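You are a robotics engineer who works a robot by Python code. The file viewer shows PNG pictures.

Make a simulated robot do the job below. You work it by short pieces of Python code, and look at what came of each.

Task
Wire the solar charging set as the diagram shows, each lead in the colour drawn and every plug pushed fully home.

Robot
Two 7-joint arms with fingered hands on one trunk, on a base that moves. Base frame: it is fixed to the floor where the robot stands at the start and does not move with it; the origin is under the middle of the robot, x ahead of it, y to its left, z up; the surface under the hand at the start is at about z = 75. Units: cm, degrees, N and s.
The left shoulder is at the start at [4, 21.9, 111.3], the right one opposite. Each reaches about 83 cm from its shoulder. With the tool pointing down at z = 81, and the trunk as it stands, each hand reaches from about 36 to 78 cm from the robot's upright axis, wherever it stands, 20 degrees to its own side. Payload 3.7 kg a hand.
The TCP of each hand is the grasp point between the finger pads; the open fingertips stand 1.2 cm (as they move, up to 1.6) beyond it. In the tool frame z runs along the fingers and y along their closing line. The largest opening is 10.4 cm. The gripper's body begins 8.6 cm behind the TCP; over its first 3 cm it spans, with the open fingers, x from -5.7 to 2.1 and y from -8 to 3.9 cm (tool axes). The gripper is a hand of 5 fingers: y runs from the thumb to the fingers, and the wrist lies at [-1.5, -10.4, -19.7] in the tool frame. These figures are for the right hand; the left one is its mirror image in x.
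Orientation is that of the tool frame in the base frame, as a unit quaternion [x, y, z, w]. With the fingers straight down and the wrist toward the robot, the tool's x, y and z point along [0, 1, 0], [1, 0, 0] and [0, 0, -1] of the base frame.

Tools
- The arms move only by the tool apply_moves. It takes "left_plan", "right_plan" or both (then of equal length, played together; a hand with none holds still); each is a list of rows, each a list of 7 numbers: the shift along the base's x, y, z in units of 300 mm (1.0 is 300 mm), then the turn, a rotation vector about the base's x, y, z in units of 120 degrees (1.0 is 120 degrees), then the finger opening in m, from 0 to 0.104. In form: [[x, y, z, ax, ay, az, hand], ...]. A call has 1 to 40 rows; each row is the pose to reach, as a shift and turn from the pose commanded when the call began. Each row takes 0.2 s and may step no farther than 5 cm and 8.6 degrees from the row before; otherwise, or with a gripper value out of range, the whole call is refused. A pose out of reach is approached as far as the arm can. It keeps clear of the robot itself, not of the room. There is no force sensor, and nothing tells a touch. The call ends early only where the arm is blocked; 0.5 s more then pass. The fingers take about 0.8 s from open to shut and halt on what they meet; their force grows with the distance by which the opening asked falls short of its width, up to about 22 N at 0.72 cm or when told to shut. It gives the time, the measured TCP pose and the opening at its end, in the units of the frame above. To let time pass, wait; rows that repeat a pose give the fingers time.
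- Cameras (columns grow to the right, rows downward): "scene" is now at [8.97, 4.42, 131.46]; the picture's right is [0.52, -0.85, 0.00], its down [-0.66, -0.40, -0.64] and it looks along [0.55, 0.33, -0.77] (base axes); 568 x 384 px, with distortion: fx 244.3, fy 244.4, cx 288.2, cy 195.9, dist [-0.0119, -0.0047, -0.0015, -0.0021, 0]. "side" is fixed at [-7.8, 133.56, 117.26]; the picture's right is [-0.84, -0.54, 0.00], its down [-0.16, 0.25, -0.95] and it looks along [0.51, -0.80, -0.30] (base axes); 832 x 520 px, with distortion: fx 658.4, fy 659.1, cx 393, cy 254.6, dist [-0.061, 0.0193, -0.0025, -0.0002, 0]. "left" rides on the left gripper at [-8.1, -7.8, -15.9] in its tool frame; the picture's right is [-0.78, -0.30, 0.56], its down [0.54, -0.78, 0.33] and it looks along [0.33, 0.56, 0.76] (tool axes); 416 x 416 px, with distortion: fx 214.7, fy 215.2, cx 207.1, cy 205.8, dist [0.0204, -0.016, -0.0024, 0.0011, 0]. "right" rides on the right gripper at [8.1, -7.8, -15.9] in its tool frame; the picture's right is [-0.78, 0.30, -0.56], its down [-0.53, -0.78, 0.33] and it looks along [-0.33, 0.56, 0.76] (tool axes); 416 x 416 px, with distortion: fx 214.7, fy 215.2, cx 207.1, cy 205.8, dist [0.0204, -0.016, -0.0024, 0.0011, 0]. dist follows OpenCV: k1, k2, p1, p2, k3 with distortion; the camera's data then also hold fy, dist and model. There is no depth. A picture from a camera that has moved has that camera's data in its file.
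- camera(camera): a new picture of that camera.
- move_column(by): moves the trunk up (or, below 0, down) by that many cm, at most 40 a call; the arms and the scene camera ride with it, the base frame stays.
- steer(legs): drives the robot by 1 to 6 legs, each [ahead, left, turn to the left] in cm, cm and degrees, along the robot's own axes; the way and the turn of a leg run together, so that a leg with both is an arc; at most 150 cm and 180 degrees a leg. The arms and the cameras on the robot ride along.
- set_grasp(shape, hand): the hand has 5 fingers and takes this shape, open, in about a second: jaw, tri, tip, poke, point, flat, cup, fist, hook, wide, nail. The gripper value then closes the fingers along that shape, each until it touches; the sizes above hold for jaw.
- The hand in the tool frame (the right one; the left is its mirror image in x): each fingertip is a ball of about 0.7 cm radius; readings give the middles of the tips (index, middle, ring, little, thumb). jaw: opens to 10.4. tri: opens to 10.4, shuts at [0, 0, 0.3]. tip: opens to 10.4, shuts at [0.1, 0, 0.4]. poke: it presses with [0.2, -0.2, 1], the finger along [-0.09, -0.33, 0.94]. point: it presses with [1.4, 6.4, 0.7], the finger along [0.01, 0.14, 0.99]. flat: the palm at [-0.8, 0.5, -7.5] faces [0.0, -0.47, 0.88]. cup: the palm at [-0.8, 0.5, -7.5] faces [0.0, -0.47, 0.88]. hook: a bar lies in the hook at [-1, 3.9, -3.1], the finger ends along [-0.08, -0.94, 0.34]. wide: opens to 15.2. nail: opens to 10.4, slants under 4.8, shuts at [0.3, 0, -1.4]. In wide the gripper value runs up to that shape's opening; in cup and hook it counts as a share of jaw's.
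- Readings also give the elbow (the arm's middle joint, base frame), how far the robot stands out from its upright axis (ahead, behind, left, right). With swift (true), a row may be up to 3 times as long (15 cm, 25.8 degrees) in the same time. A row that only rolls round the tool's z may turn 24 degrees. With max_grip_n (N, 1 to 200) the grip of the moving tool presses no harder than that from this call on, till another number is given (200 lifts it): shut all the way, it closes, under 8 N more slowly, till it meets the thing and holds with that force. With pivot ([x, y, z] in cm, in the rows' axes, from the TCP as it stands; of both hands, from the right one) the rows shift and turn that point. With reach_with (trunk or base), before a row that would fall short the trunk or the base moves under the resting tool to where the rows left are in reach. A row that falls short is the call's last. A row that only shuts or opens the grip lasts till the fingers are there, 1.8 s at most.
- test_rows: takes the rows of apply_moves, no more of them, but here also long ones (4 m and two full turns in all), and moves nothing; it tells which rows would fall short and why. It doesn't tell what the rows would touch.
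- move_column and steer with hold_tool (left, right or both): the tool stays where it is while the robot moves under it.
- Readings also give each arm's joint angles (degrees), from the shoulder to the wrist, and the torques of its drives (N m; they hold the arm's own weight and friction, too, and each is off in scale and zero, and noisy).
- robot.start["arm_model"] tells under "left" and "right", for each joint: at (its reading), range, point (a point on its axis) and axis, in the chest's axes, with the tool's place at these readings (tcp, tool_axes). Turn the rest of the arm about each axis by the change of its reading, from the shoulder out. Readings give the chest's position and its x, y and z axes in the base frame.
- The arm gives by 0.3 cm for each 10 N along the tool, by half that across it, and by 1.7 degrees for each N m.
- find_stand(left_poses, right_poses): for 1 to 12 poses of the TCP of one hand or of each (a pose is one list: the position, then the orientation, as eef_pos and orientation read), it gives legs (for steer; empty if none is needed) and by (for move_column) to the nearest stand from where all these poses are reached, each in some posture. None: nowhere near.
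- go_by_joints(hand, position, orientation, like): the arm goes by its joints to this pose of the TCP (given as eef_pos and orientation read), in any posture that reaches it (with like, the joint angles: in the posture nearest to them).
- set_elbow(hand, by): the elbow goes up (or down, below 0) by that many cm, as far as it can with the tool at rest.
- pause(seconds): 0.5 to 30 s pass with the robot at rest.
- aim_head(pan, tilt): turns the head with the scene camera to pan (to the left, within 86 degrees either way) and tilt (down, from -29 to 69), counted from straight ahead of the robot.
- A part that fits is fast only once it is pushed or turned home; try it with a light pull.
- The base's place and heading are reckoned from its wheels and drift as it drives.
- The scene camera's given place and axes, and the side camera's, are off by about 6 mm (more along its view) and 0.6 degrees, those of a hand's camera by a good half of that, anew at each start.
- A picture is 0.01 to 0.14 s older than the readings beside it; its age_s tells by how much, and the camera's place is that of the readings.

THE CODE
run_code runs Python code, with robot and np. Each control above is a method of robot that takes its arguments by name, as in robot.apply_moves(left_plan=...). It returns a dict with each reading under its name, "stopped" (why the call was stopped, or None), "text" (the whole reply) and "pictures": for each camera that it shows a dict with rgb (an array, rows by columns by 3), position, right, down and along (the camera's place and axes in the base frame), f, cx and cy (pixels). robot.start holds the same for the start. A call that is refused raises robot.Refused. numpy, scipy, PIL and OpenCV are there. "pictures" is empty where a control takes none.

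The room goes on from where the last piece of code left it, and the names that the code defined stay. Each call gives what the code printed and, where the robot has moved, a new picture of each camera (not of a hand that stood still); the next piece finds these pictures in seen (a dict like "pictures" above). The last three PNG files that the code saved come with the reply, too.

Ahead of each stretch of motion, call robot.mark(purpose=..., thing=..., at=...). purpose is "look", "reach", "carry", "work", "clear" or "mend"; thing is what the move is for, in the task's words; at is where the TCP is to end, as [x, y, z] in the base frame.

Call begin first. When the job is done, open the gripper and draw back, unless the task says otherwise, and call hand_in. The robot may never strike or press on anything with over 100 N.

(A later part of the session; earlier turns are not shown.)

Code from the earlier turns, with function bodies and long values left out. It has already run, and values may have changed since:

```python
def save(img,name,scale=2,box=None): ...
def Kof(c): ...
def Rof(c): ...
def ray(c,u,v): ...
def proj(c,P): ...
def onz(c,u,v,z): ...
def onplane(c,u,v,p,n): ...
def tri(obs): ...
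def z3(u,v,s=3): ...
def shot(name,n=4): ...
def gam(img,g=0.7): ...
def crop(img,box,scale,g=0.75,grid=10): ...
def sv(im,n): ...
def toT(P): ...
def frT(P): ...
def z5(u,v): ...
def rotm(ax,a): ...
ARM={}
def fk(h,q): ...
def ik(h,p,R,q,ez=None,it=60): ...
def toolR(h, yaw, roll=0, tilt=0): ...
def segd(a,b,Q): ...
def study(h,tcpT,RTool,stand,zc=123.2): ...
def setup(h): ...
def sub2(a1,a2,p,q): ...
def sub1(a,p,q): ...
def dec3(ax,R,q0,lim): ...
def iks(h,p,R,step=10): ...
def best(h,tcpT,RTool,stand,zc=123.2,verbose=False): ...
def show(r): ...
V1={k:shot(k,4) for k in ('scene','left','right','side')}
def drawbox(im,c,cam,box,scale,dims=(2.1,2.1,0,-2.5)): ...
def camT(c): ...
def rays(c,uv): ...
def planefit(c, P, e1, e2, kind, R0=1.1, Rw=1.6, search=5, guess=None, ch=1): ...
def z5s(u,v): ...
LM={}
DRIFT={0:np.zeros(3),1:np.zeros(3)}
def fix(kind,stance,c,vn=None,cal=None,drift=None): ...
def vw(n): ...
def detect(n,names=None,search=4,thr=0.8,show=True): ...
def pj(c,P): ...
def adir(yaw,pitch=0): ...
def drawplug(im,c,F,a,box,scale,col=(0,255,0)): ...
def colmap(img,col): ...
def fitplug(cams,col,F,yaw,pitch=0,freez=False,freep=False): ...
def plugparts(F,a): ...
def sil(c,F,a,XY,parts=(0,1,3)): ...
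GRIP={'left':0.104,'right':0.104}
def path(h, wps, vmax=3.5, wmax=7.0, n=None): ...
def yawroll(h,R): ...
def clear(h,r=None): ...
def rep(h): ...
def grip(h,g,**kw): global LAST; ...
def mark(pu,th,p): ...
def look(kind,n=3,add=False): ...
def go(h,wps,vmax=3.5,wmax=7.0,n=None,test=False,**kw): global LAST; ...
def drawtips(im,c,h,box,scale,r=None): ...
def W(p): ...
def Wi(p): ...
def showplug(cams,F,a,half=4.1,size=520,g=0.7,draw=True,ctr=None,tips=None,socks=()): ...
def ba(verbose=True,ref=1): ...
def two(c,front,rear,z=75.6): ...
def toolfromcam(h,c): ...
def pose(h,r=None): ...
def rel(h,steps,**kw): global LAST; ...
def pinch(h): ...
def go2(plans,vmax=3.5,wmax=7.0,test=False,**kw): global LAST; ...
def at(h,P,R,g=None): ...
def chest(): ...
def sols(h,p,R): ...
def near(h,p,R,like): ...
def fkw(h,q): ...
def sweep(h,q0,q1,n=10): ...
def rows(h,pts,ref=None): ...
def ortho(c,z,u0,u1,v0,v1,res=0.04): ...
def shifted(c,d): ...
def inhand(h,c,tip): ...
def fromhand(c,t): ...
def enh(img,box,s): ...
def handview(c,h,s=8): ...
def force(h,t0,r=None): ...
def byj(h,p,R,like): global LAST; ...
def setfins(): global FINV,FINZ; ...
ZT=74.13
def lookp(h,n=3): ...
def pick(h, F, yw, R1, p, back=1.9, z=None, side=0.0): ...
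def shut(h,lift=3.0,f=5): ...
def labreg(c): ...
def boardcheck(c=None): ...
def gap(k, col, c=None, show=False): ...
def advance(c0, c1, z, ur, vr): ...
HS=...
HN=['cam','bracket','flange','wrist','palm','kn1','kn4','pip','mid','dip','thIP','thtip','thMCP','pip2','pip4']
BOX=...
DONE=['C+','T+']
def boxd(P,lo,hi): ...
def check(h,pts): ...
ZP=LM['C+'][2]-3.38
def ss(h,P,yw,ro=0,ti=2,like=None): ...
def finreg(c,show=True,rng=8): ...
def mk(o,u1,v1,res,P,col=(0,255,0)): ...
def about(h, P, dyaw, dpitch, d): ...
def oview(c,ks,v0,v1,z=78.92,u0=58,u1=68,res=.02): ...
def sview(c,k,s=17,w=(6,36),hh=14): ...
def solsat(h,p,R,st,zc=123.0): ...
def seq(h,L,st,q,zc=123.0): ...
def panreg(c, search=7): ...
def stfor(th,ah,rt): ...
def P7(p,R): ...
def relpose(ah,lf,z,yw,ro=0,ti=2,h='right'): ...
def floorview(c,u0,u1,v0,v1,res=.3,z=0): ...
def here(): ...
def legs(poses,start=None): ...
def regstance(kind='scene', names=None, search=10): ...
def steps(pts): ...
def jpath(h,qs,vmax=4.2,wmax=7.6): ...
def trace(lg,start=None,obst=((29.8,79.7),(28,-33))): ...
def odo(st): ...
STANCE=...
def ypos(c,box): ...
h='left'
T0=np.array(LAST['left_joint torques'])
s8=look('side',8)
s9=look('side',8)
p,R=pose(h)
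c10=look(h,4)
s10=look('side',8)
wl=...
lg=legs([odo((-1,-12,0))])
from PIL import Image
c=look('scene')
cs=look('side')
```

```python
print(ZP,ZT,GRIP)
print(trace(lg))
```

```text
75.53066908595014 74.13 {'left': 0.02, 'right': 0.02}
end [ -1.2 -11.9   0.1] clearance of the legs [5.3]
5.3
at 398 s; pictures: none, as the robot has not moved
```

```python
mark('reach','black lead',np.array([28.7,-38.7,109]))
LAST=robot.steer(legs=lg);print(LAST['stopped'],here())
DRIFT[5]=DRIFT[4].copy();STANCE=5
LAST=robot.aim_head(pan=0,tilt=50)
rep('left');rep('right')
c=look('scene');Image.fromarray(gam(c['rgb'],.7)).resize((1420,960),Image.LANCZOS).save('a.png')
```

```text
None [ -0.52 -12.    -0.3 ]
left p [ 35.77   1.99 107.98] yrt [110.54 -14.75   2.27] w 2.09 elb [ 29.  28. 130.] q [106.  39. -98. 108. -55.  91.  89.] fore 30.1 chz 123.14 stop None
right p [ 29.26 -38.84 109.02] yrt [-109.88   24.72    1.67] w 2.07 elb [ 17. -63. 127.] q [105.  68. -88. 132. -63. 100.  87.] fore 47.1 chz 123.14 stop None
at 403 s; pictures: scene, right, left, side, a.png
```

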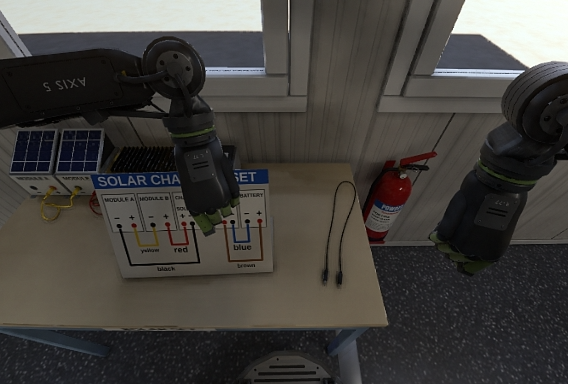

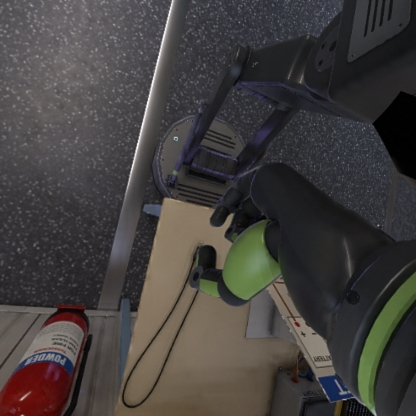

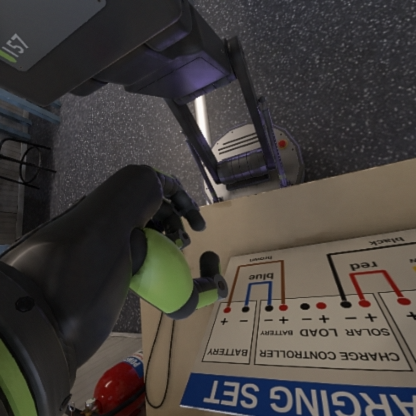

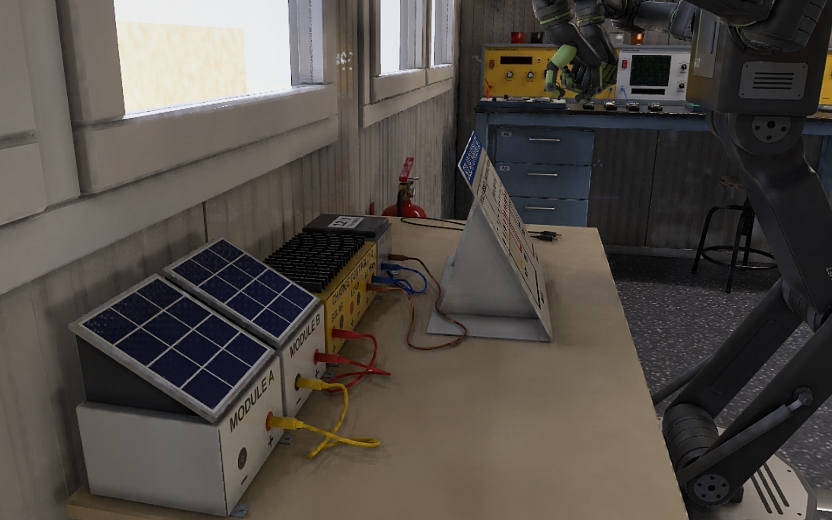

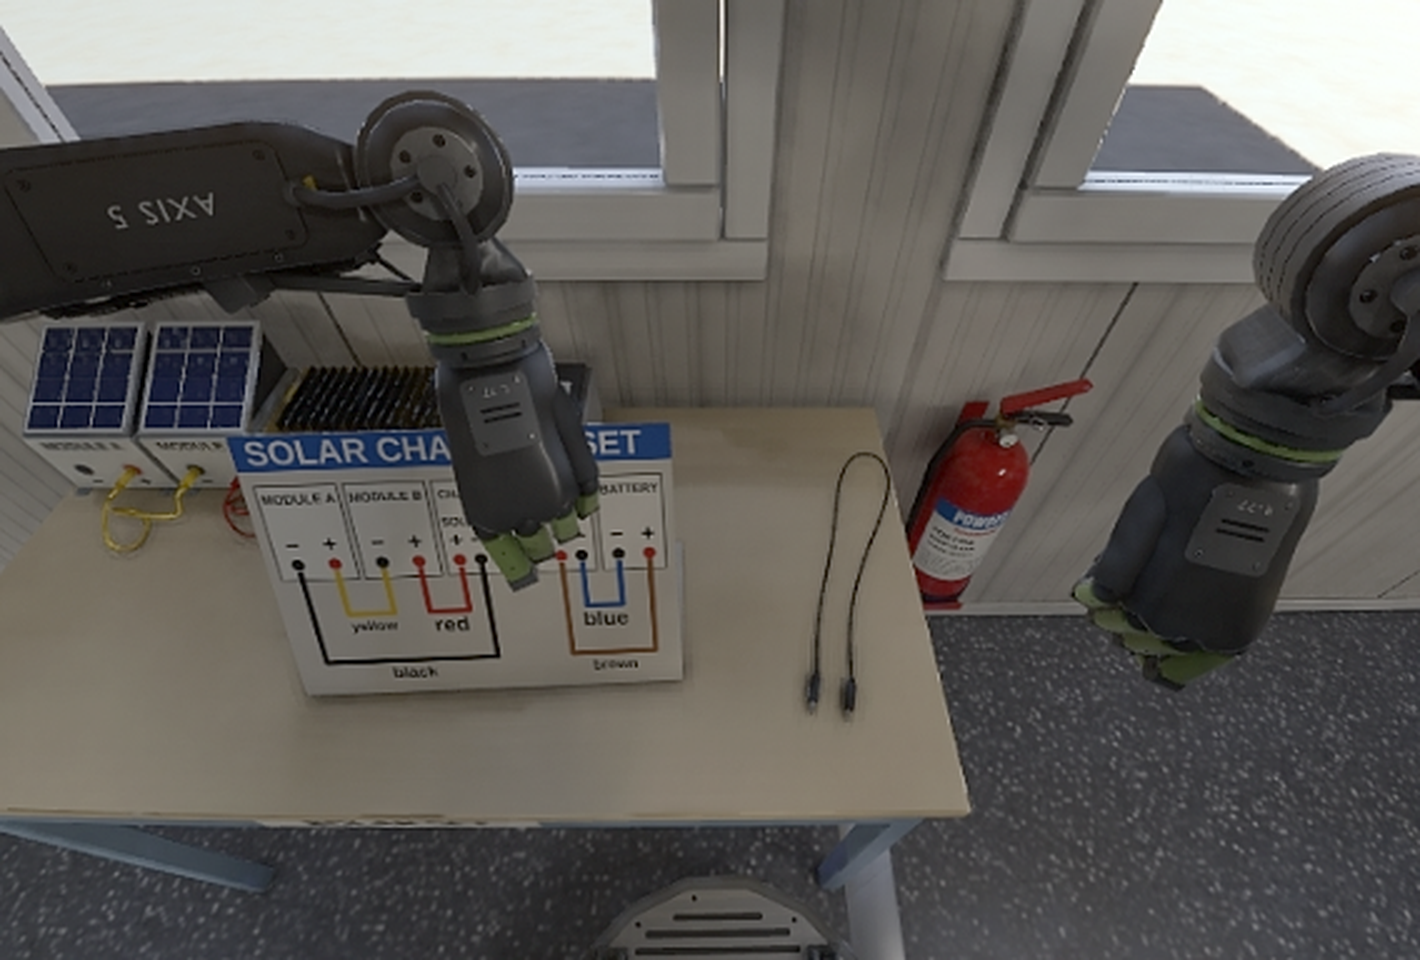

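```python
c=regstance(search=6)
print(DRIFT[5])
im=ortho(c,ZP,28,44,-32,-17,0.025)
cs=look('side')
Image.fromarray(im).save('a.png')
print('board corners',onz(c,308/2.5,695/2.5,75),onz(c,682/2.5,680/2.5,75),'table corner',onz(c,968/2.5,812/2.5,74.9))
print([ (k,v.round(1)) for k,v in LM.items() if k[0] not in 'p'])
```

```text
7 inliers 7 [-0.44 -0.18  0.28] 0.1
7 inliers 7 [-0.43 -0.18  0.29] 0.11
[-0.43 -0.18  0.29]
board corners [36.21 33.66 75.  ] [37.77 -8.48 75.  ] table corner [ 23.58 -37.89  74.9 ]
[('A-', array([67. , 76.4, 78.9])), ('A+', array([67. , 69.4, 78.9])), ('B-', array([67. , 60.4, 78.9])), ('B+', array([66.9, 53.3, 78.9])), ('S+', array([66.9, 45.5, 78.9])), ('S-', array([66.8, 41.5, 78.9])), ('L+', array([66.8, 35.8, 78.9])), ('L-', array([66.8, 31.8, 78.9])), ('C+', array([66.7, 26.1, 78.9])), ('C-', array([66.7, 22.1, 78.9])), ('T-', array([66.7, 14.9, 78.9])), ('T+', array([66.7,  8.9, 78.9])), ('d0', array([44.2, 30.7, 89.5])), ('d1', array([44.4, 27. , 89.4])), ('d2', array([44.5, 22.2, 89.5])), ('d3', array([44.7, 18.4, 89.5])), ('d4', array([44.8, 14.2, 89.4])), ('d5', array([44.9, 12.1, 89.5])), ('d6', array([45. ,  9. , 89.4])), ('d7', array([45.1,  6.9, 89.4])), ('d8', array([45.2,  3.8, 89.4])), ('d9', array([45.3,  1.7, 89.4])), ('d10', array([45.4, -2.1, 89.4])), ('d11', array([45.5, -5.3, 89.4]))]
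at 403 s; pictures: a.png
```

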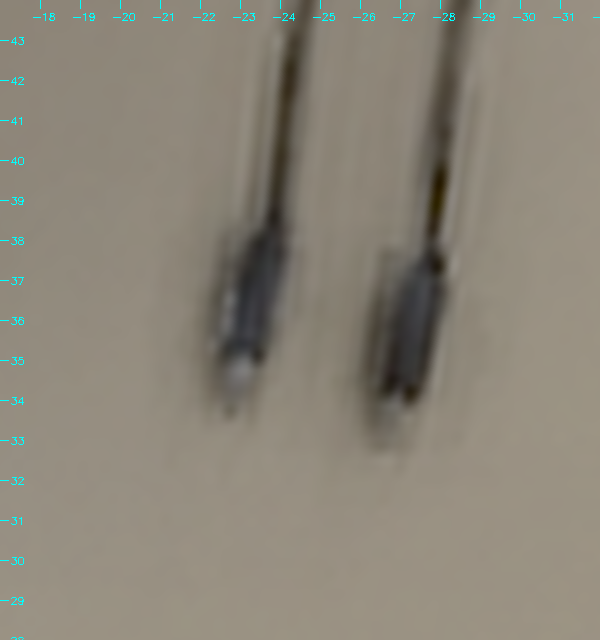

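```python
c=look('scene',6)
K1=fitplug([c],'black',[35.1,-23.05,ZP],168);K2=fitplug([c],'black',[34.2,-27.0,ZP],168);print(K1,K2)
Image.fromarray(np.hstack([showplug([c],K1[0],adir(K1[1])),showplug([c],K2[0],adir(K2[1]))])).save('a.png')
qr=np.array(LAST['right_joint angles']);ql=np.array(LAST['left_joint angles'])
print('right')
q=qr
for P,yw,ro in [((29.3,-38.8,109),-110,25),((32,-36,100),-135,15),((35,-31,90),-165,5),((36,-27.3,81),168,0),((36,-27.3,74.2),168,0)]:
    q=ss('right',np.array(P,float),yw,ro,2,q)
print('left');q=ql
for P,yw,ro in [((35.8,2,108),110,-15),((34,-10,106),130,-10),((35,-20,95),150,-5),((37,-23.4,81),168,0),((37,-23.4,74.2),168,0)]:
    q=ss('left',np.array(P,float),yw,ro,2,q)
print(ARM['left']['lim'],ARM['right']['lim'])
```

```text
(array([ 35.31, -23.02,  75.53]), np.float64(167.7435044952877), 0, np.float64(0.8698447545623694)) (array([ 34.26, -26.85,  75.53]), np.float64(166.9141111754512), 0, np.float64(0.836211415101901))
right
[ 29. -39. 109.] -110 25 q [110.  67. -94. 131. -63.  98.  87.] elb [ 17. -63. 128.] fore 47.0 marg 13 wrist [ 31. -37. 131.] cam [ 27. -46. 127.]
[ 32. -36. 100.] -135 15 q [ 93.  63. -96. 121. -69.  83. 101.] elb [ 20. -62. 124.] fore 39.6 marg 23 wrist [ 37. -38. 122.] cam [ 29. -44. 118.]
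[ 35. -31.  90.] -165 5 q [  81.   58. -103.  110.  -71.   56.  116.] elb [ 22. -60. 120.] fore 35.0 marg 34 wrist [ 39. -39. 110.] cam [ 29. -39. 107.]
[ 36. -27.  81.] 168 0 q [  65.   55. -103.  107.  -90.   31.  144.] elb [ 21. -59. 115.] fore 33.3 marg 28 wrist [ 36. -38. 101.] cam [ 27. -33.  97.]
[ 36. -27.  74.] 168 0 q [  56.   50. -101.   96.  -87.   26.  134.] elb [ 21. -57. 111.] fore 31.9 marg 38 wrist [ 36. -38.  94.] cam [ 27. -33.  90.]
left
[ 36.   2. 108.] 110 -15 q [ 109.   39. -101.  109.  -54.   89.   88.] elb [ 28.  28. 131.] fore 30.2 marg 26 wrist [ 41.   2. 130.] cam [ 36.  10. 126.]
[ 34. -10. 106.] 130 -10 q [ 106.   24. -102.  104.  -51.   72.  112.] elb [ 32.  21. 131.] fore 28.3 marg 40 wrist [ 41.  -7. 127.] cam [ 33.  -1. 123.]
[ 35. -20.  95.] 150 -5 q [  99.    9. -115.   93.  -52.   45.  124.] elb [ 35.  13. 127.] fore 18.9 marg 32 wrist [ 41. -14. 115.] cam [ 32. -11. 112.]
[ 37. -23.  81.] 168 0 q [  82.    2. -125.   79.  -53.   24.  127.] elb [ 35.   9. 118.] fore 11.1 marg 22 wrist [ 41. -14. 101.] cam [ 31. -14.  97.]
[ 37. -23.  74.] 168 0 q [  71.    0. -124.   67.  -52.   25.  117.] elb [ 33.   8. 112.] fore 8.3 marg 23 wrist [ 41. -14.  94.] cam [ 31. -14.  90.]
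[[ -66.  170.]
 [ -23.  147.]
 [-147.  147.]
 [   2.  144.]
 [-164.  164.]
 [-115.  115.]
 [-172.  172.]] [[ -66.  170.]
 [ -23.  147.]
 [-147.  147.]
 [   2.  144.]
 [-164.  164.]
 [-115.  115.]
 [-172.  172.]]
at 403 s; pictures: a.png
```

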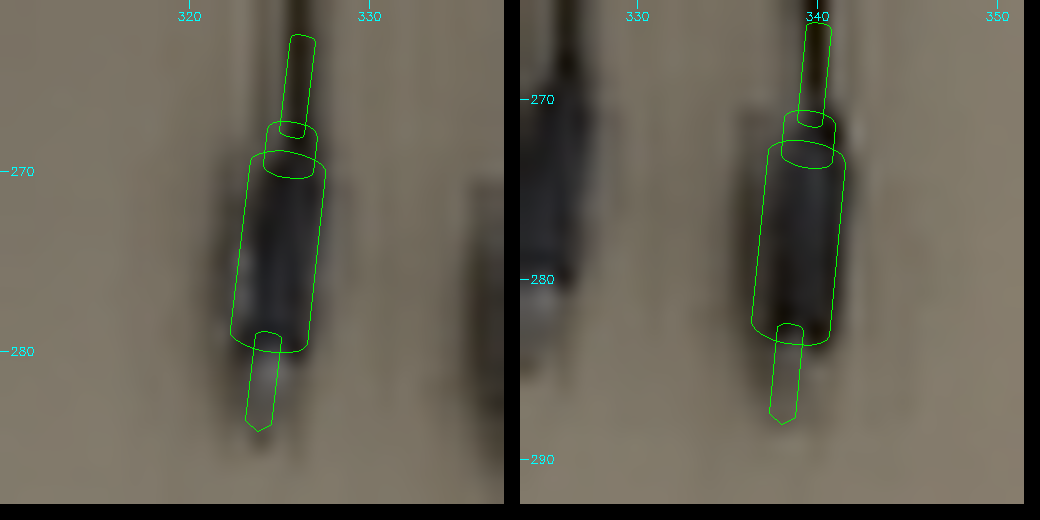

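```python
for st in [(22.3,43,0),(23.3,45.7,18.8),(22.5,45,8),(18,45,0),(15,46,0),(15,46,15)]:
    print('--- stance',st)
    for ro in (25,35):
        P=at('right',LM['S-']+[-2,0,.1],toolR('right',0,ro,2))[0]
        S=solsat('right',P,toolR('right',0,ro,2),st)
        S=[s for s in S if s[0][5]>0 and s[3]>8]
        if S:
            s=max(S,key=lambda s:s[2]);print(' R roll',ro,len(S),'best fore',round(s[2],1),s[0].round(0),'elb',s[1].round(0),'marg',round(s[3]))
            s=min(S,key=lambda s:np.abs(s[0]-qr).sum());print('     near',round(s[2],1),s[0].round(0),'elb',s[1].round(0),'marg',round(s[3]))
        else: print(' R roll',ro,'none')
    for ro in (-10,-25):
        P=at('left',LM['A-']+[-2,0,.1],toolR('left',0,ro,2))[0]
        S=solsat('left',P,toolR('left',0,ro,2),st);S=[s for s in S if s[0][5]>0 and s[3]>8]
        if S:
            s=min(S,key=lambda s:np.abs(s[0]-ql).sum());print(' L roll',ro,len(S),s[0].round(0),'elb',s[1].round(0),'marg',round(s[3]))
        else: print(' L roll',ro,'none')
for ro in (15,25,35,45):
    R=toolR('right',0,ro,2);print(ro,end=' ');check('right',[at('right',Wi(LM['S-'])+[x,0,.1],R) for x in (-5,-3.3,-2.2)])
for ro in (0,-10,-20,-30):
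    R=toolR('left',0,ro,2);print(ro,end=' ');check('left',[at('left',Wi(LM['A-'])+[x,0,.1],R) for x in (-5,-3.3,-2.2)])
print(HN,HS)
```

```text
--- stance (22.3, 43, 0)
 R roll 25 19 best fore 11.4 [  90.   -3. -138.   83.  -86.   54.   -4.] elb [ 58.  24. 121.] marg 9
     near 7.4 [  65.   11. -101.   83. -117.   84.  -10.] elb [ 55.  17. 110.] marg 31
 R roll 35 20 best fore 10.6 [  89.    5. -136.   88.  -91.   46.   -4.] elb [ 58.  20. 121.] marg 11
     near 6.1 [  62.   18.  -96.   88. -119.   77.  -14.] elb [ 53.  13. 108.] marg 38
 L roll -10 18 [  86.   43. -134.   96. -116.   67.  -21.] elb [ 50.  85. 120.] marg 13
 L roll -25 19 [  68.   57. -104.   95. -117.   66.  -40.] elb [ 43.  90. 116.] marg 43
--- stance (23.3, 45.7, 18.8)
 R roll 25 15 best fore 13.1 [  89.   27. -136.  105. -105.   58.   14.] elb [ 66.  23. 121.] marg 11
     near 10.1 [  55.   39.  -91.  105. -124.   87.    0.] elb [ 60.  15. 108.] marg 28
 R roll 35 18 best fore 11.8 [  87.   35. -134.  108. -113.   50.   14.] elb [ 65.  18. 120.] marg 13
     near 9.4 [  53.   46.  -90.  108. -125.   76.   -2.] elb [ 59.  12. 109.] marg 36
 L roll -10 18 [  70.   23. -106.   81. -126.   83.  -38.] elb [ 43.  86. 112.] marg 32
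 L roll -25 19 [  67.   30.  -99.   81. -118.   74.  -48.] elb [ 40.  89. 112.] marg 41
--- stance (22.5, 45, 8)
 R roll 25 17 best fore 12.3 [  91.   10. -138.   93.  -94.   54.    4.] elb [ 61.  24. 122.] marg 9
     near 8.2 [  62.   25.  -97.   93. -121.   86.   -6.] elb [ 57.  16. 109.] marg 29
 R roll 35 19 best fore 11.2 [  89.   18. -136.   97. -101.   46.    4.] elb [ 61.  19. 121.] marg 11
     near 6.3 [  57.   31.  -90.   97. -123.   79.  -10.] elb [ 55.  12. 108.] marg 36
 L roll -10 19 [  68.   37. -104.   89. -127.   84.  -33.] elb [ 45.  88. 113.] marg 31
 L roll -25 20 [  68.   44. -102.   89. -118.   70.  -42.] elb [ 42.  91. 114.] marg 45
--- stance (18, 45, 0)
 R roll 25 19 best fore 10.1 [  88.    0. -136.   75.  -84.   56.  -14.] elb [ 54.  24. 120.] marg 11
     near 6.2 [  67.   11. -101.   75. -114.   81.  -19.] elb [ 51.  19. 111.] marg 34
 R roll 35 21 best fore 9.7 [  89.    5. -137.   79.  -83.   45.  -17.] elb [ 54.  21. 121.] marg 10
     near 5.1 [  64.   18.  -96.   79. -115.   74.  -22.] elb [ 50.  15. 109.] marg 41
 L roll -10 20 [  81.   39. -125.   86. -114.   71.  -28.] elb [ 47.  85. 118.] marg 22
 L roll -25 22 [  69.   50. -104.   86. -114.   67.  -43.] elb [ 42.  90. 115.] marg 43
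--- stance (15, 46, 0)
 R roll 25 19 best fore 9.3 [  87.   -1. -138.   68.  -79.   55.  -22.] elb [ 51.  26. 120.] marg 9
     near 5.0 [  67.   10.  -98.   68. -115.   81.  -25.] elb [ 48.  20. 110.] marg 33
 R roll 35 20 best fore 8.7 [  87.    6. -135.   72.  -80.   47.  -25.] elb [ 50.  22. 120.] marg 12
     near 4.1 [  64.   17.  -93.   72. -114.   74.  -29.] elb [ 47.  17. 109.] marg 40
 L roll -10 21 [  69.   38. -104.   78. -122.   80.  -37.] elb [ 43.  86. 113.] marg 35
 L roll -25 22 [  70.   45. -102.   78. -111.   68.  -46.] elb [ 41.  89. 114.] marg 45
--- stance (15, 46, 15)
 R roll 25 19 best fore 10.8 [  88.   21. -135.   85.  -92.   56.   -8.] elb [ 56.  24. 121.] marg 12
     near 6.4 [  62.   32.  -92.   85. -118.   83.  -15.] elb [ 52.  18. 110.] marg 32
 R roll 35 20 best fore 10.2 [  90.   26. -137.   88.  -92.   45.  -10.] elb [ 56.  21. 121.] marg 10
     near 6.1 [  61.   38.  -91.   88. -116.   73.  -18.] elb [ 51.  15. 110.] marg 42
 L roll -10 20 [  70.   15. -104.   59. -121.   79.  -48.] elb [ 40.  82. 112.] marg 36
 L roll -25 21 [  69.   21.  -98.   59. -112.   71.  -58.] elb [ 38.  85. 112.] marg 44
15 3 {'ctrl': (0.3, 'kn1', 2), 'modules': (3.8, 'thMCP', 2), 'S+': (0.2, 'thtip', 2)}
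25 3 {'ctrl': (0.3, 'kn1', 2), 'S+': (0.7, 'thtip', 2)}
35 3 {'ctrl': (0.3, 'kn1', 2), 'S+': (1.2, 'thtip', 1)}
45 3 {'board': (3.9, 'wrist', 0), 'ctrl': (0.3, 'kn1', 2), 'S+': (1.8, 'thtip', 2)}
0 3 {'modules': (0.2, 'kn1', 2), 'mod2': (1.3, 'cam', 2), 'A+': (1.4, 'thIP', 2)}
-10 3 {'modules': (0.2, 'kn1', 2), 'mod2': (2.6, 'cam', 2), 'A+': (1.8, 'thIP', 2)}
-20 3 {'modules': (0.4, 'kn1', 2), 'mod2': (3.4, 'cam', 2), 'A+': (2.4, 'thIP', 2)}
-30 3 {'modules': (0.4, 'thMCP', 2), 'mod2': (3.6, 'cam', 2), 'A+': (3.1, 'thIP', 2)}
['cam', 'bracket', 'flange', 'wrist', 'palm', 'kn1', 'kn4', 'pip', 'mid', 'dip', 'thIP', 'thtip', 'thMCP', 'pip2', 'pip4'] [[  8.76  -8.9  -17.4    2.  ]
 [  5.5   -8.5  -16.5    1.2 ]
 [ -1.5   -6.5  -14.5    4.  ]
 [ -1.5  -10.45 -19.7    4.8 ]
 [ -1.7   -2.   -10.5    3.8 ]
 [  0.6    2.5   -7.5    1.8 ]
 [ -4.     2.5   -7.5    1.8 ]
 [  0.9    5.2   -4.1    0.9 ]
 [  0.7    4.3   -2.9    0.8 ]
 [  0.5    3.4   -1.7    0.7 ]
 [  0.2   -4.2   -2.     0.85]
 [  0.2   -3.    -1.7    0.8 ]
 [  0.5   -4.5   -6.     1.6 ]
 [ -1.1    3.    -2.4    0.85]
 [ -4.5    2.8   -3.8    0.85]]
at 403 s; pictures: none, as the robot has not moved
```

```python
def pickpose(h,F,yw):
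    R1=toolR(h,yw-DRIFT[STANCE][2],0,2);tp=Wi(np.array(F)-adir(yw)*1.9)-R1@[.28 if h=='right' else -.28,0,-1.45];tp[2]=ZT;return tp,R1
tpL,RL=pickpose('left',K1[0],K1[1]);print(tpL)
wl=[((34.5,-10,104),toolR('left',132,-9,2),2.3),((35.5,-21,92),toolR('left',158,-2,2),2.3),(tpL+[0,0,5],RL,2.3)]
pts=path('left',wl,3.8,7);check('left',pts+[(tpL,RL)])
print(robot.test_rows(left_plan=rows('left',pts))['text'][:300])
print(LAST['left_fingertips'],LAST['left_eef_pos'])
for s in sols('left',tpL,RL):
    if s[0][5]>0: print(s[0].round(0),s[1].round(0),round(s[2],1),round(s[3]))
```

```text
[ 37.56 -23.23  74.13]
14 {'board': (3.3, 'wrist', 13)}
every row is in reach
left fingertips at the last pose, as now bent (base frame): [[43.3, -9.7, 80.6], [44.3, -7.4, 83.9], [45.9, -6.9, 84.6], [46.9, -6.6, 85.2], [42.9, -6.2, 80.7]]
[[-0.3, 1.68, -1.4], [0.85, -0.37, -4.76], [2.44, -0.69, -5.52], [3.6, -0.81, -6.25], [-0.15, -1.75, -1.49]] [32.4, 14.83, 108.03]
[ 49.   5. -83.  65. -97.  51. 126.] [ 28.  11. 102.] 7.7 28
[ 51.   6. -88.  65. -93.  48. 126.] [ 29.  11. 103.] 7.7 29
[ 54.   6. -93.  65. -89.  45. 126.] [ 29.  11. 104.] 7.7 29
[ 56.   5. -97.  65. -85.  42. 126.] [ 30.  11. 106.] 7.7 28
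[  59.    5. -102.   65.  -80.   40.  125.] [ 31.  10. 107.] 7.7 28
[  62.    4. -106.   65.  -75.   37.  124.] [ 31.  10. 108.] 7.7 27
[  64.    4. -111.   65.  -70.   34.  123.] [ 32.  10. 109.] 7.7 27
[  66.    3. -115.   65.  -64.   32.  121.] [ 33.   9. 110.] 7.7 26
[  69.    1. -119.   65.  -58.   29.  118.] [ 33.   9. 111.] 7.7 24
[  71.   -0. -124.   65.  -50.   27.  115.] [ 33.   8. 112.] 7.8 23
[  73.   -2. -128.   65.  -42.   25.  110.] [ 34.   7. 113.] 7.8 19
[  75.   -3. -132.   65.  -33.   23.  105.] [ 34.   6. 114.] 7.8 15
[  77.   -5. -136.   65.  -23.   22.   98.] [ 34.   5. 115.] 7.8 11
[  79.   -7. -140.   65.  -12.   21.   91.] [ 34.   5. 116.] 7.9 7
[  80.   -9. -144.   65.   -1.   21.   83.] [ 34.   4. 116.] 7.9 3
[  18.  -23.  -12.   65. -160.   86.   96.] [15. -3. 96.] 7.9 0
[  19.  -20.  -16.   65. -156.   85.   99.] [15. -2. 96.] 7.9 3
[  20.  -18.  -20.   65. -152.   84.  102.] [16. -1. 96.] 7.9 5
[  21.  -15.  -24.   65. -148.   83.  104.] [16.  0. 95.] 7.9 8
[  22.  -13.  -28.   65. -144.   81.  106.] [17.  2. 95.] 7.9 10
[  23.  -11.  -32.   65. -141.   79.  109.] [18.  3. 95.] 7.9 12
[  25.   -9.  -36.   65. -137.   78.  111.] [18.  4. 96.] 7.9 14
[  26.   -7.  -40.   65. -133.   76.  113.] [19.  5. 96.] 7.9 16
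[  28.   -5.  -44.   65. -130.   74.  115.] [20.  6. 96.] 7.9 18
[  30.   -3.  -49.   65. -126.   71.  117.] [21.  7. 97.] 7.8 20
[  32.   -1.  -53.   65. -122.   69.  118.] [22.  7. 97.] 7.8 22
[  34.    0.  -57.   65. -119.   67.  120.] [22.  8. 98.] 7.8 23
[  36.    1.  -61.   65. -115.   64.  121.] [23.  9. 98.] 7.8 24
[  39.    3.  -66.   65. -112.   62.  122.] [24.  9. 99.] 7.8 26
[  41.    4.  -70.   65. -108.   59.  124.] [ 25.  10. 100.] 7.8 27
[  44.    4.  -74.   65. -105.   56.  124.] [ 26.  10. 101.] 7.7 27
[  46.    5.  -79.   65. -101.   53.  125.] [ 27.  10. 102.] 7.7 28
at 403 s; pictures: scene, side
```

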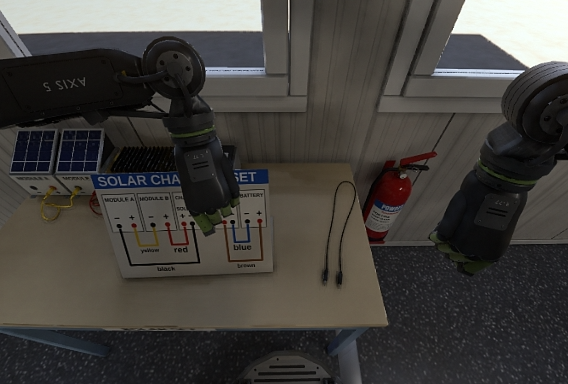

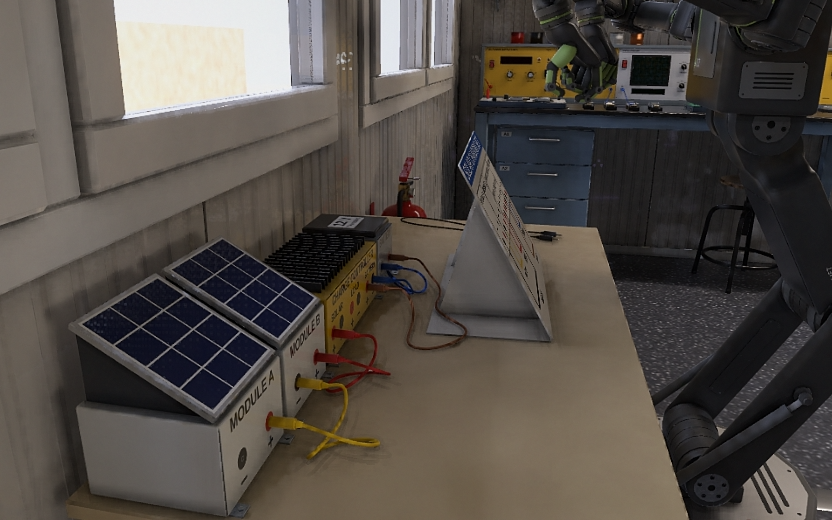

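```python
mark('reach','black lead, first plug',tpL)
go('left',wl,3.8,7)
cl,p,R=lookp('left');c=look('scene')
f=fitplug([cl],'black',K1[0],K1[1]);print(f)
Image.fromarray(np.hstack([showplug([cl],f[0],adir(f[1]),g=.55),showplug([cl],f[0],adir(f[1]),g=.55,draw=False)])).save('a.png')
Image.fromarray(crop(c['rgb'],(150,100,420,320),4,.6,20)).save('b.png')
```

```text
left p [ 37.52 -23.06  79.12] yrt [167.35  -0.22   2.03] w 2.2 elb [ 33.  11. 113.] q [  72.    6. -112.   75.  -71.   34.  131.] fore 9.7 chz 123.31 stop None
(array([ 35.22, -22.39,  75.53]), np.float64(165.65463511009844), 0, np.float64(0.712139410970671))
at 406 s; pictures: scene, left, side, a.png, b.png
```

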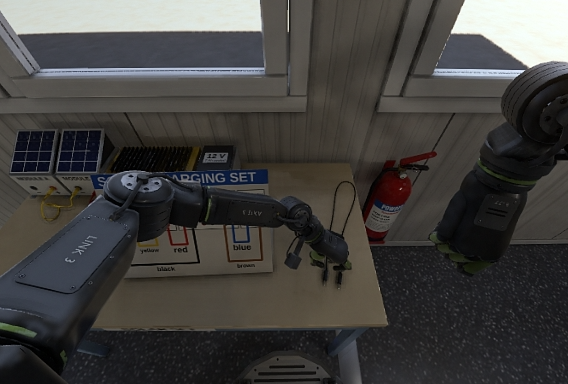

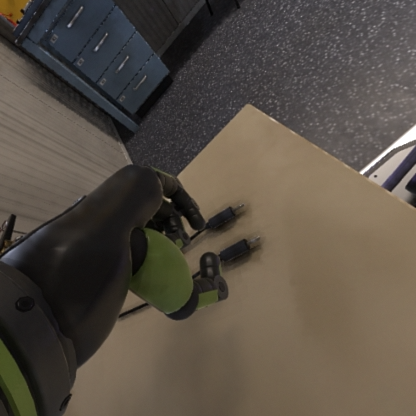

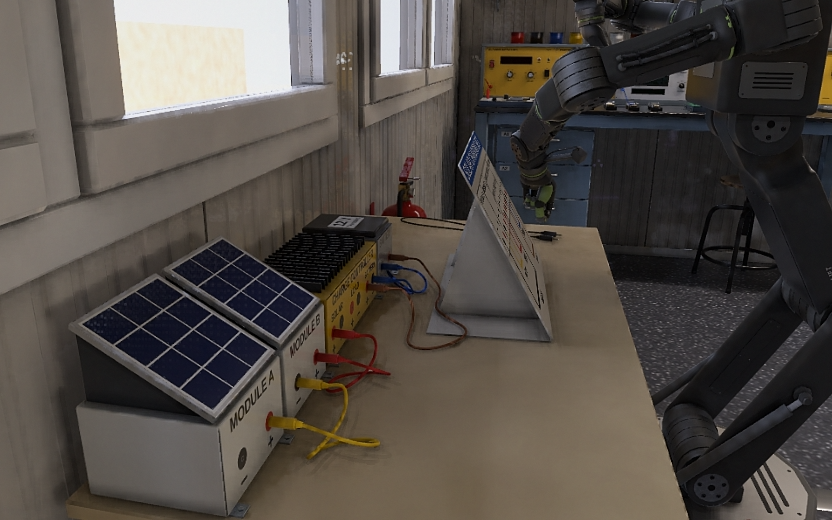

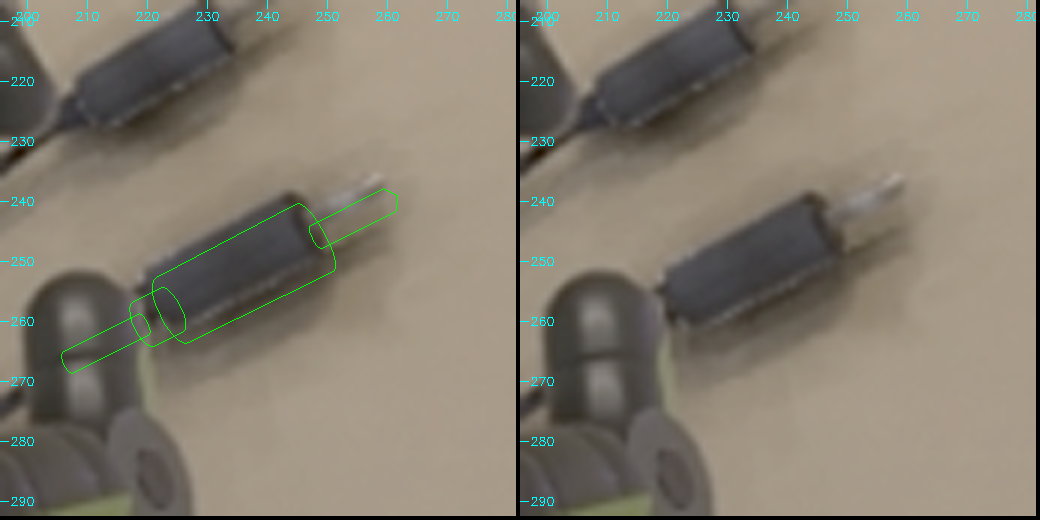

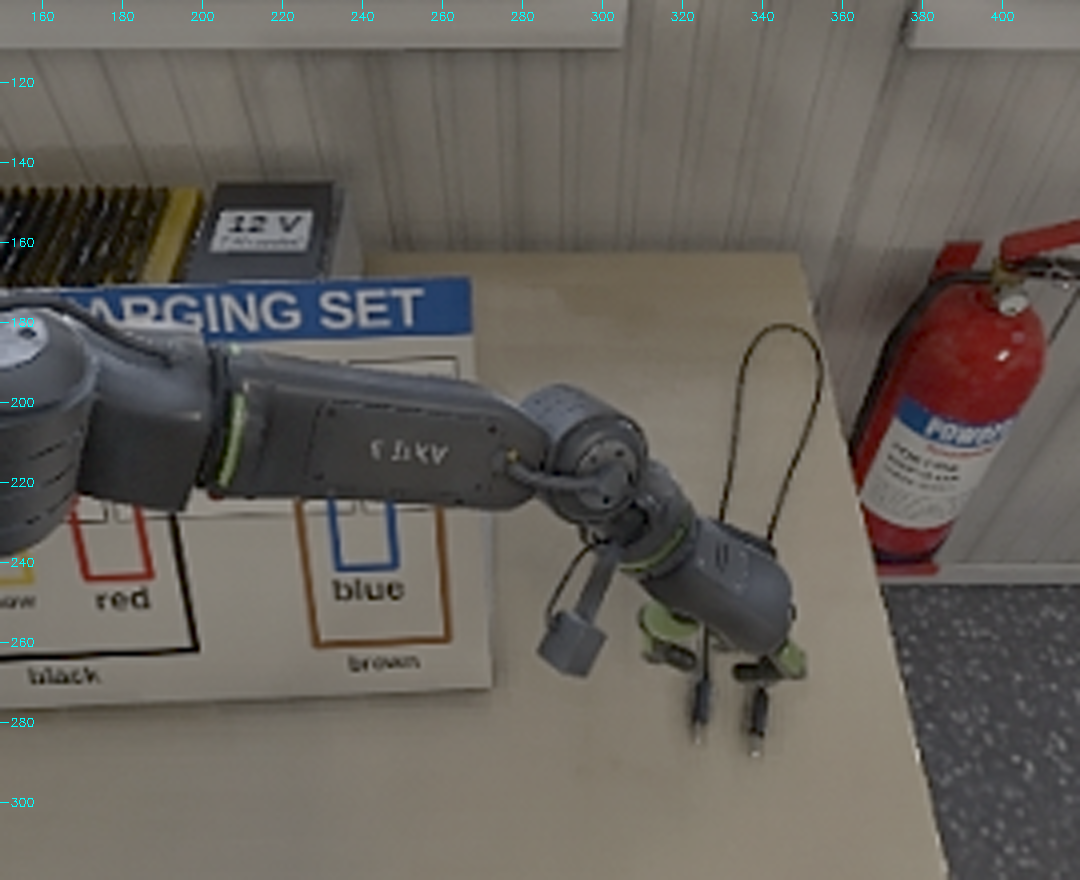

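```python
Image.fromarray(crop(cl['rgb'],(195,195,270,275),12,.55,5)).save('a.png')
print(two(cl,(246.4,243.7),(221.5,256.2),ZP),two(cl,(259,236.3),(221.5,256.2),ZP))
f=fitplug([cl],'blue',[35.3,-22.7,ZP],167);print(f)
f2=fitplug([cl],'blue',[34.3,-26.6,ZP],167);print(f2)
Image.fromarray(np.hstack([showplug([cl],f[0],adir(f[1]),g=.55),showplug([cl],f2[0],adir(f2[1]),g=.55)])).save('b.png')
```

```text
(array([ 35.22, -22.69,  75.53]), np.float64(165.2586166423444), np.float64(2.9531060100973745)) (array([ 33.8 , -22.41,  75.53]), np.float64(166.5134024966324), np.float64(4.390764611285339))
(array([ 35.48, -22.73,  75.53]), np.float64(165.7642549855495), 0, np.float64(0.8321333901326692))
(array([ 34.49, -26.55,  75.53]), np.float64(161.41134141953717), 0, np.float64(0.8298183139857408))
at 406 s; pictures: a.png, b.png
```

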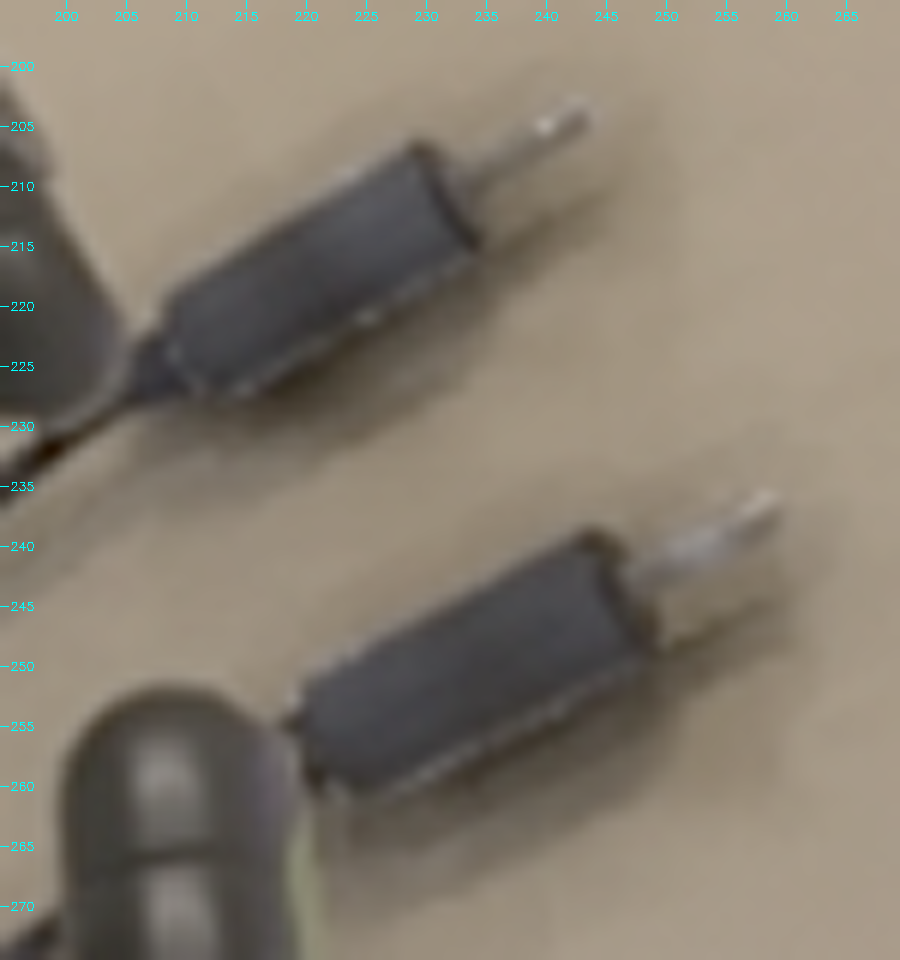

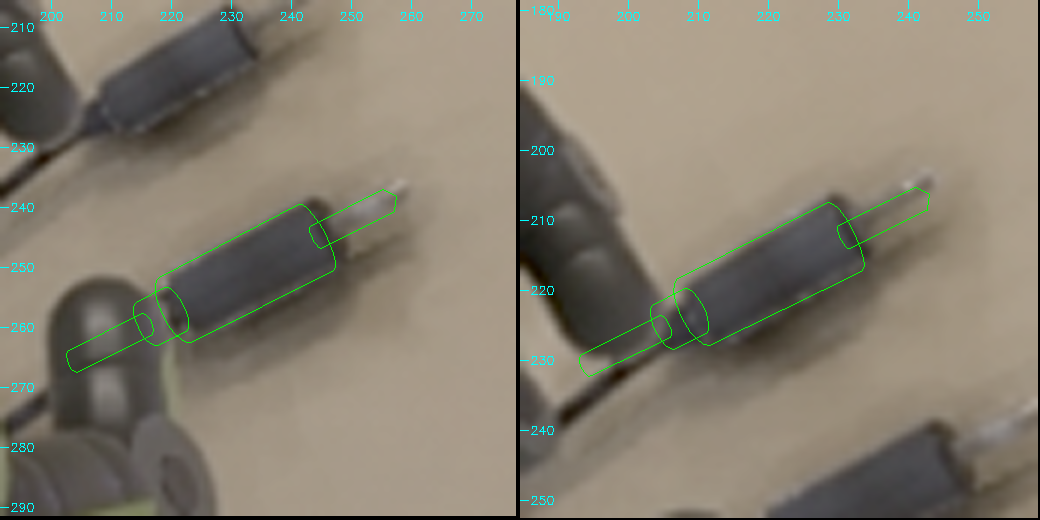

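```python
F1,y1,_=two(cl,(246.2,243.5),(222.2,256.8),ZP);F2,y2,_=two(cl,(231.7,210.7),(209.8,223.7),ZP);print(F1,y1,F2,y2,two(cl,(259.3,236),(222.2,256.8),ZP),two(cl,(243.5,203.8),(209.8,223.7),ZP))
tpL,RL=pickpose('left',F1,168)
go('left',[(tpL+[0,0,1.3],RL,2.3)],2.0,5)
cl,p,R=lookp('left');print(pj(cl,F1[None]))
Image.fromarray(handview(cl,'left',10)).save('a.png')
```

```text
[ 35.22 -22.72  75.53] 167.5841536204577 [ 34.3  -26.63  75.53] 166.037054343914 (array([ 33.76, -22.42,  75.53]), np.float64(167.86921484230825), np.float64(4.379278579464594)) (array([ 32.86, -26.26,  75.53]), np.float64(165.8954572101494), np.float64(4.437022022892966))
left p [ 37.28 -23.13  75.43] yrt [167.76  -0.15   2.14] w 2.2 elb [ 32.  10. 110.] q [  67.    4. -112.   69.  -70.   33.  126.] fore 8.4 chz 123.31 stop None
[[227.69 237.11]]
at 407 s; pictures: scene, left, side, a.png
```

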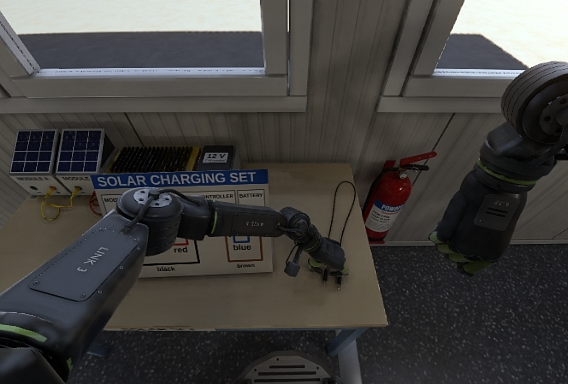

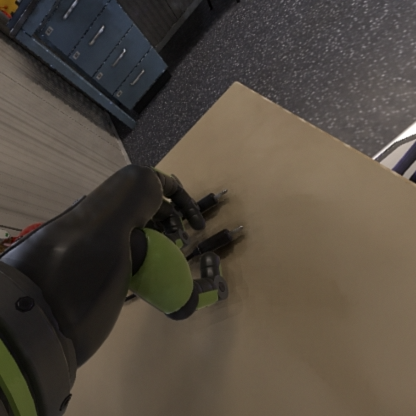

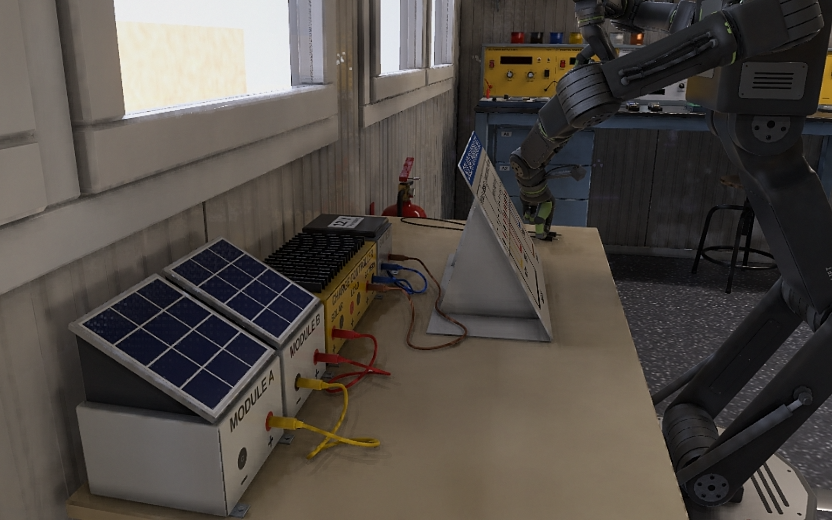

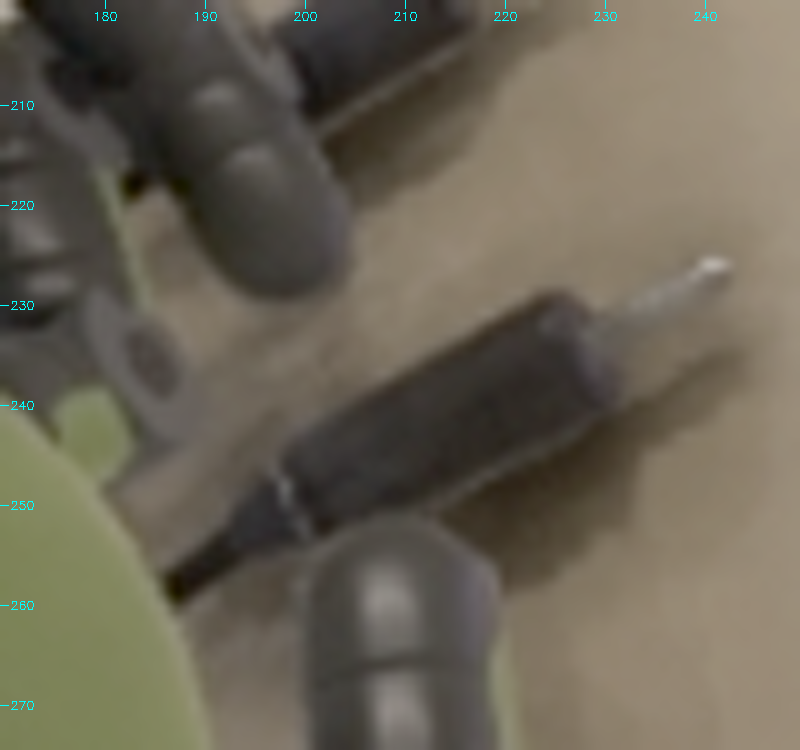

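```python
c=look('scene',8);cr=look('right',8)
a=crop(c['rgb'],(305,250,360,295),14,.55,5)
uv=pj(cr,np.array([[36,-25,76.]]))[0];b=crop(cr['rgb'],(uv[0]-25,uv[1]-22,uv[0]+25,uv[1]+23),14,.55,5)
Image.fromarray(np.hstack([a,b[:a.shape[0]]])).save('a.png')
Image.fromarray(crop(cl['rgb'],(150,160,250,260),9,.5)).save('b.png')
Image.fromarray(gam(V1['scene']['rgb'],.7)).resize((1420,960),Image.LANCZOS).save('c.png')
print(LAST['left_fingertips']);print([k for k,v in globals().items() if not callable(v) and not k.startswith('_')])
```

```text
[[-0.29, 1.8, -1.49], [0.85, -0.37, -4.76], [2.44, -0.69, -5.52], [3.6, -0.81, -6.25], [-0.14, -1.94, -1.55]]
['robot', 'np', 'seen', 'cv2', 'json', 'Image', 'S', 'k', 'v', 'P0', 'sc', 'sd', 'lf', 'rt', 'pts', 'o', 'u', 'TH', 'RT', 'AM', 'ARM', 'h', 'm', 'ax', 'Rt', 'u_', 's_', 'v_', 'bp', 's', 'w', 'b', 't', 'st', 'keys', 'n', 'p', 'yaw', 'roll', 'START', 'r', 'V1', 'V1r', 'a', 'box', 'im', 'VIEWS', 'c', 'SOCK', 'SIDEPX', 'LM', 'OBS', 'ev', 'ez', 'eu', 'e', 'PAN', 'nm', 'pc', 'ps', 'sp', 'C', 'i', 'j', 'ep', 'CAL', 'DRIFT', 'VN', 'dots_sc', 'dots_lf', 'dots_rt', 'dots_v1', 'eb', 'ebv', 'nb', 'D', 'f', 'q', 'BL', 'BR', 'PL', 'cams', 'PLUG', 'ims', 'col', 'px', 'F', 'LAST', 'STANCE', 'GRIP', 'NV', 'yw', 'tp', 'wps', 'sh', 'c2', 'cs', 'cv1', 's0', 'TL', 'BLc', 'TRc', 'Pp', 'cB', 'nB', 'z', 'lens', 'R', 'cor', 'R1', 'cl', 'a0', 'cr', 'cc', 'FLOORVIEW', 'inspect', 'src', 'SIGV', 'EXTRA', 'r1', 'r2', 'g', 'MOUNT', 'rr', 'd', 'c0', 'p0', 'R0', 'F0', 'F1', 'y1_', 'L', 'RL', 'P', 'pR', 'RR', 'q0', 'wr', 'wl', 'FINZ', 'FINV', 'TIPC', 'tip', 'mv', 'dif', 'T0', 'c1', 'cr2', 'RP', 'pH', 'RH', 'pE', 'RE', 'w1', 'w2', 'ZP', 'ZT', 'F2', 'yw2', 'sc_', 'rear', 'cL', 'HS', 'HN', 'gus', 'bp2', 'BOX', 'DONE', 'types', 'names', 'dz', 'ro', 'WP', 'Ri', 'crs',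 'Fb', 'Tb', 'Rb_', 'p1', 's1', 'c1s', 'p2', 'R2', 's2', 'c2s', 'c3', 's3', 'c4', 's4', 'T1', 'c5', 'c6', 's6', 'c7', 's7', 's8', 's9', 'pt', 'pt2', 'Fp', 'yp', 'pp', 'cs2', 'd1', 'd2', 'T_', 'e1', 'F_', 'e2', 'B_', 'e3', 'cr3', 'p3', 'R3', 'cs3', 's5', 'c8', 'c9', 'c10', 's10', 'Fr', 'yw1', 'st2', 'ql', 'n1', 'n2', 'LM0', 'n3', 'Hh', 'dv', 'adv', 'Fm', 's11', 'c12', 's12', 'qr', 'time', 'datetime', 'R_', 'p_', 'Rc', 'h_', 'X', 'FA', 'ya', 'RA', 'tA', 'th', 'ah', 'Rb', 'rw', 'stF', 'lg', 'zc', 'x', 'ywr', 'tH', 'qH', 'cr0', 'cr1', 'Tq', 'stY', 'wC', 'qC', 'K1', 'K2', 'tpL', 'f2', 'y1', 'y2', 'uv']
at 407 s; pictures: a.png, b.png, c.png
```

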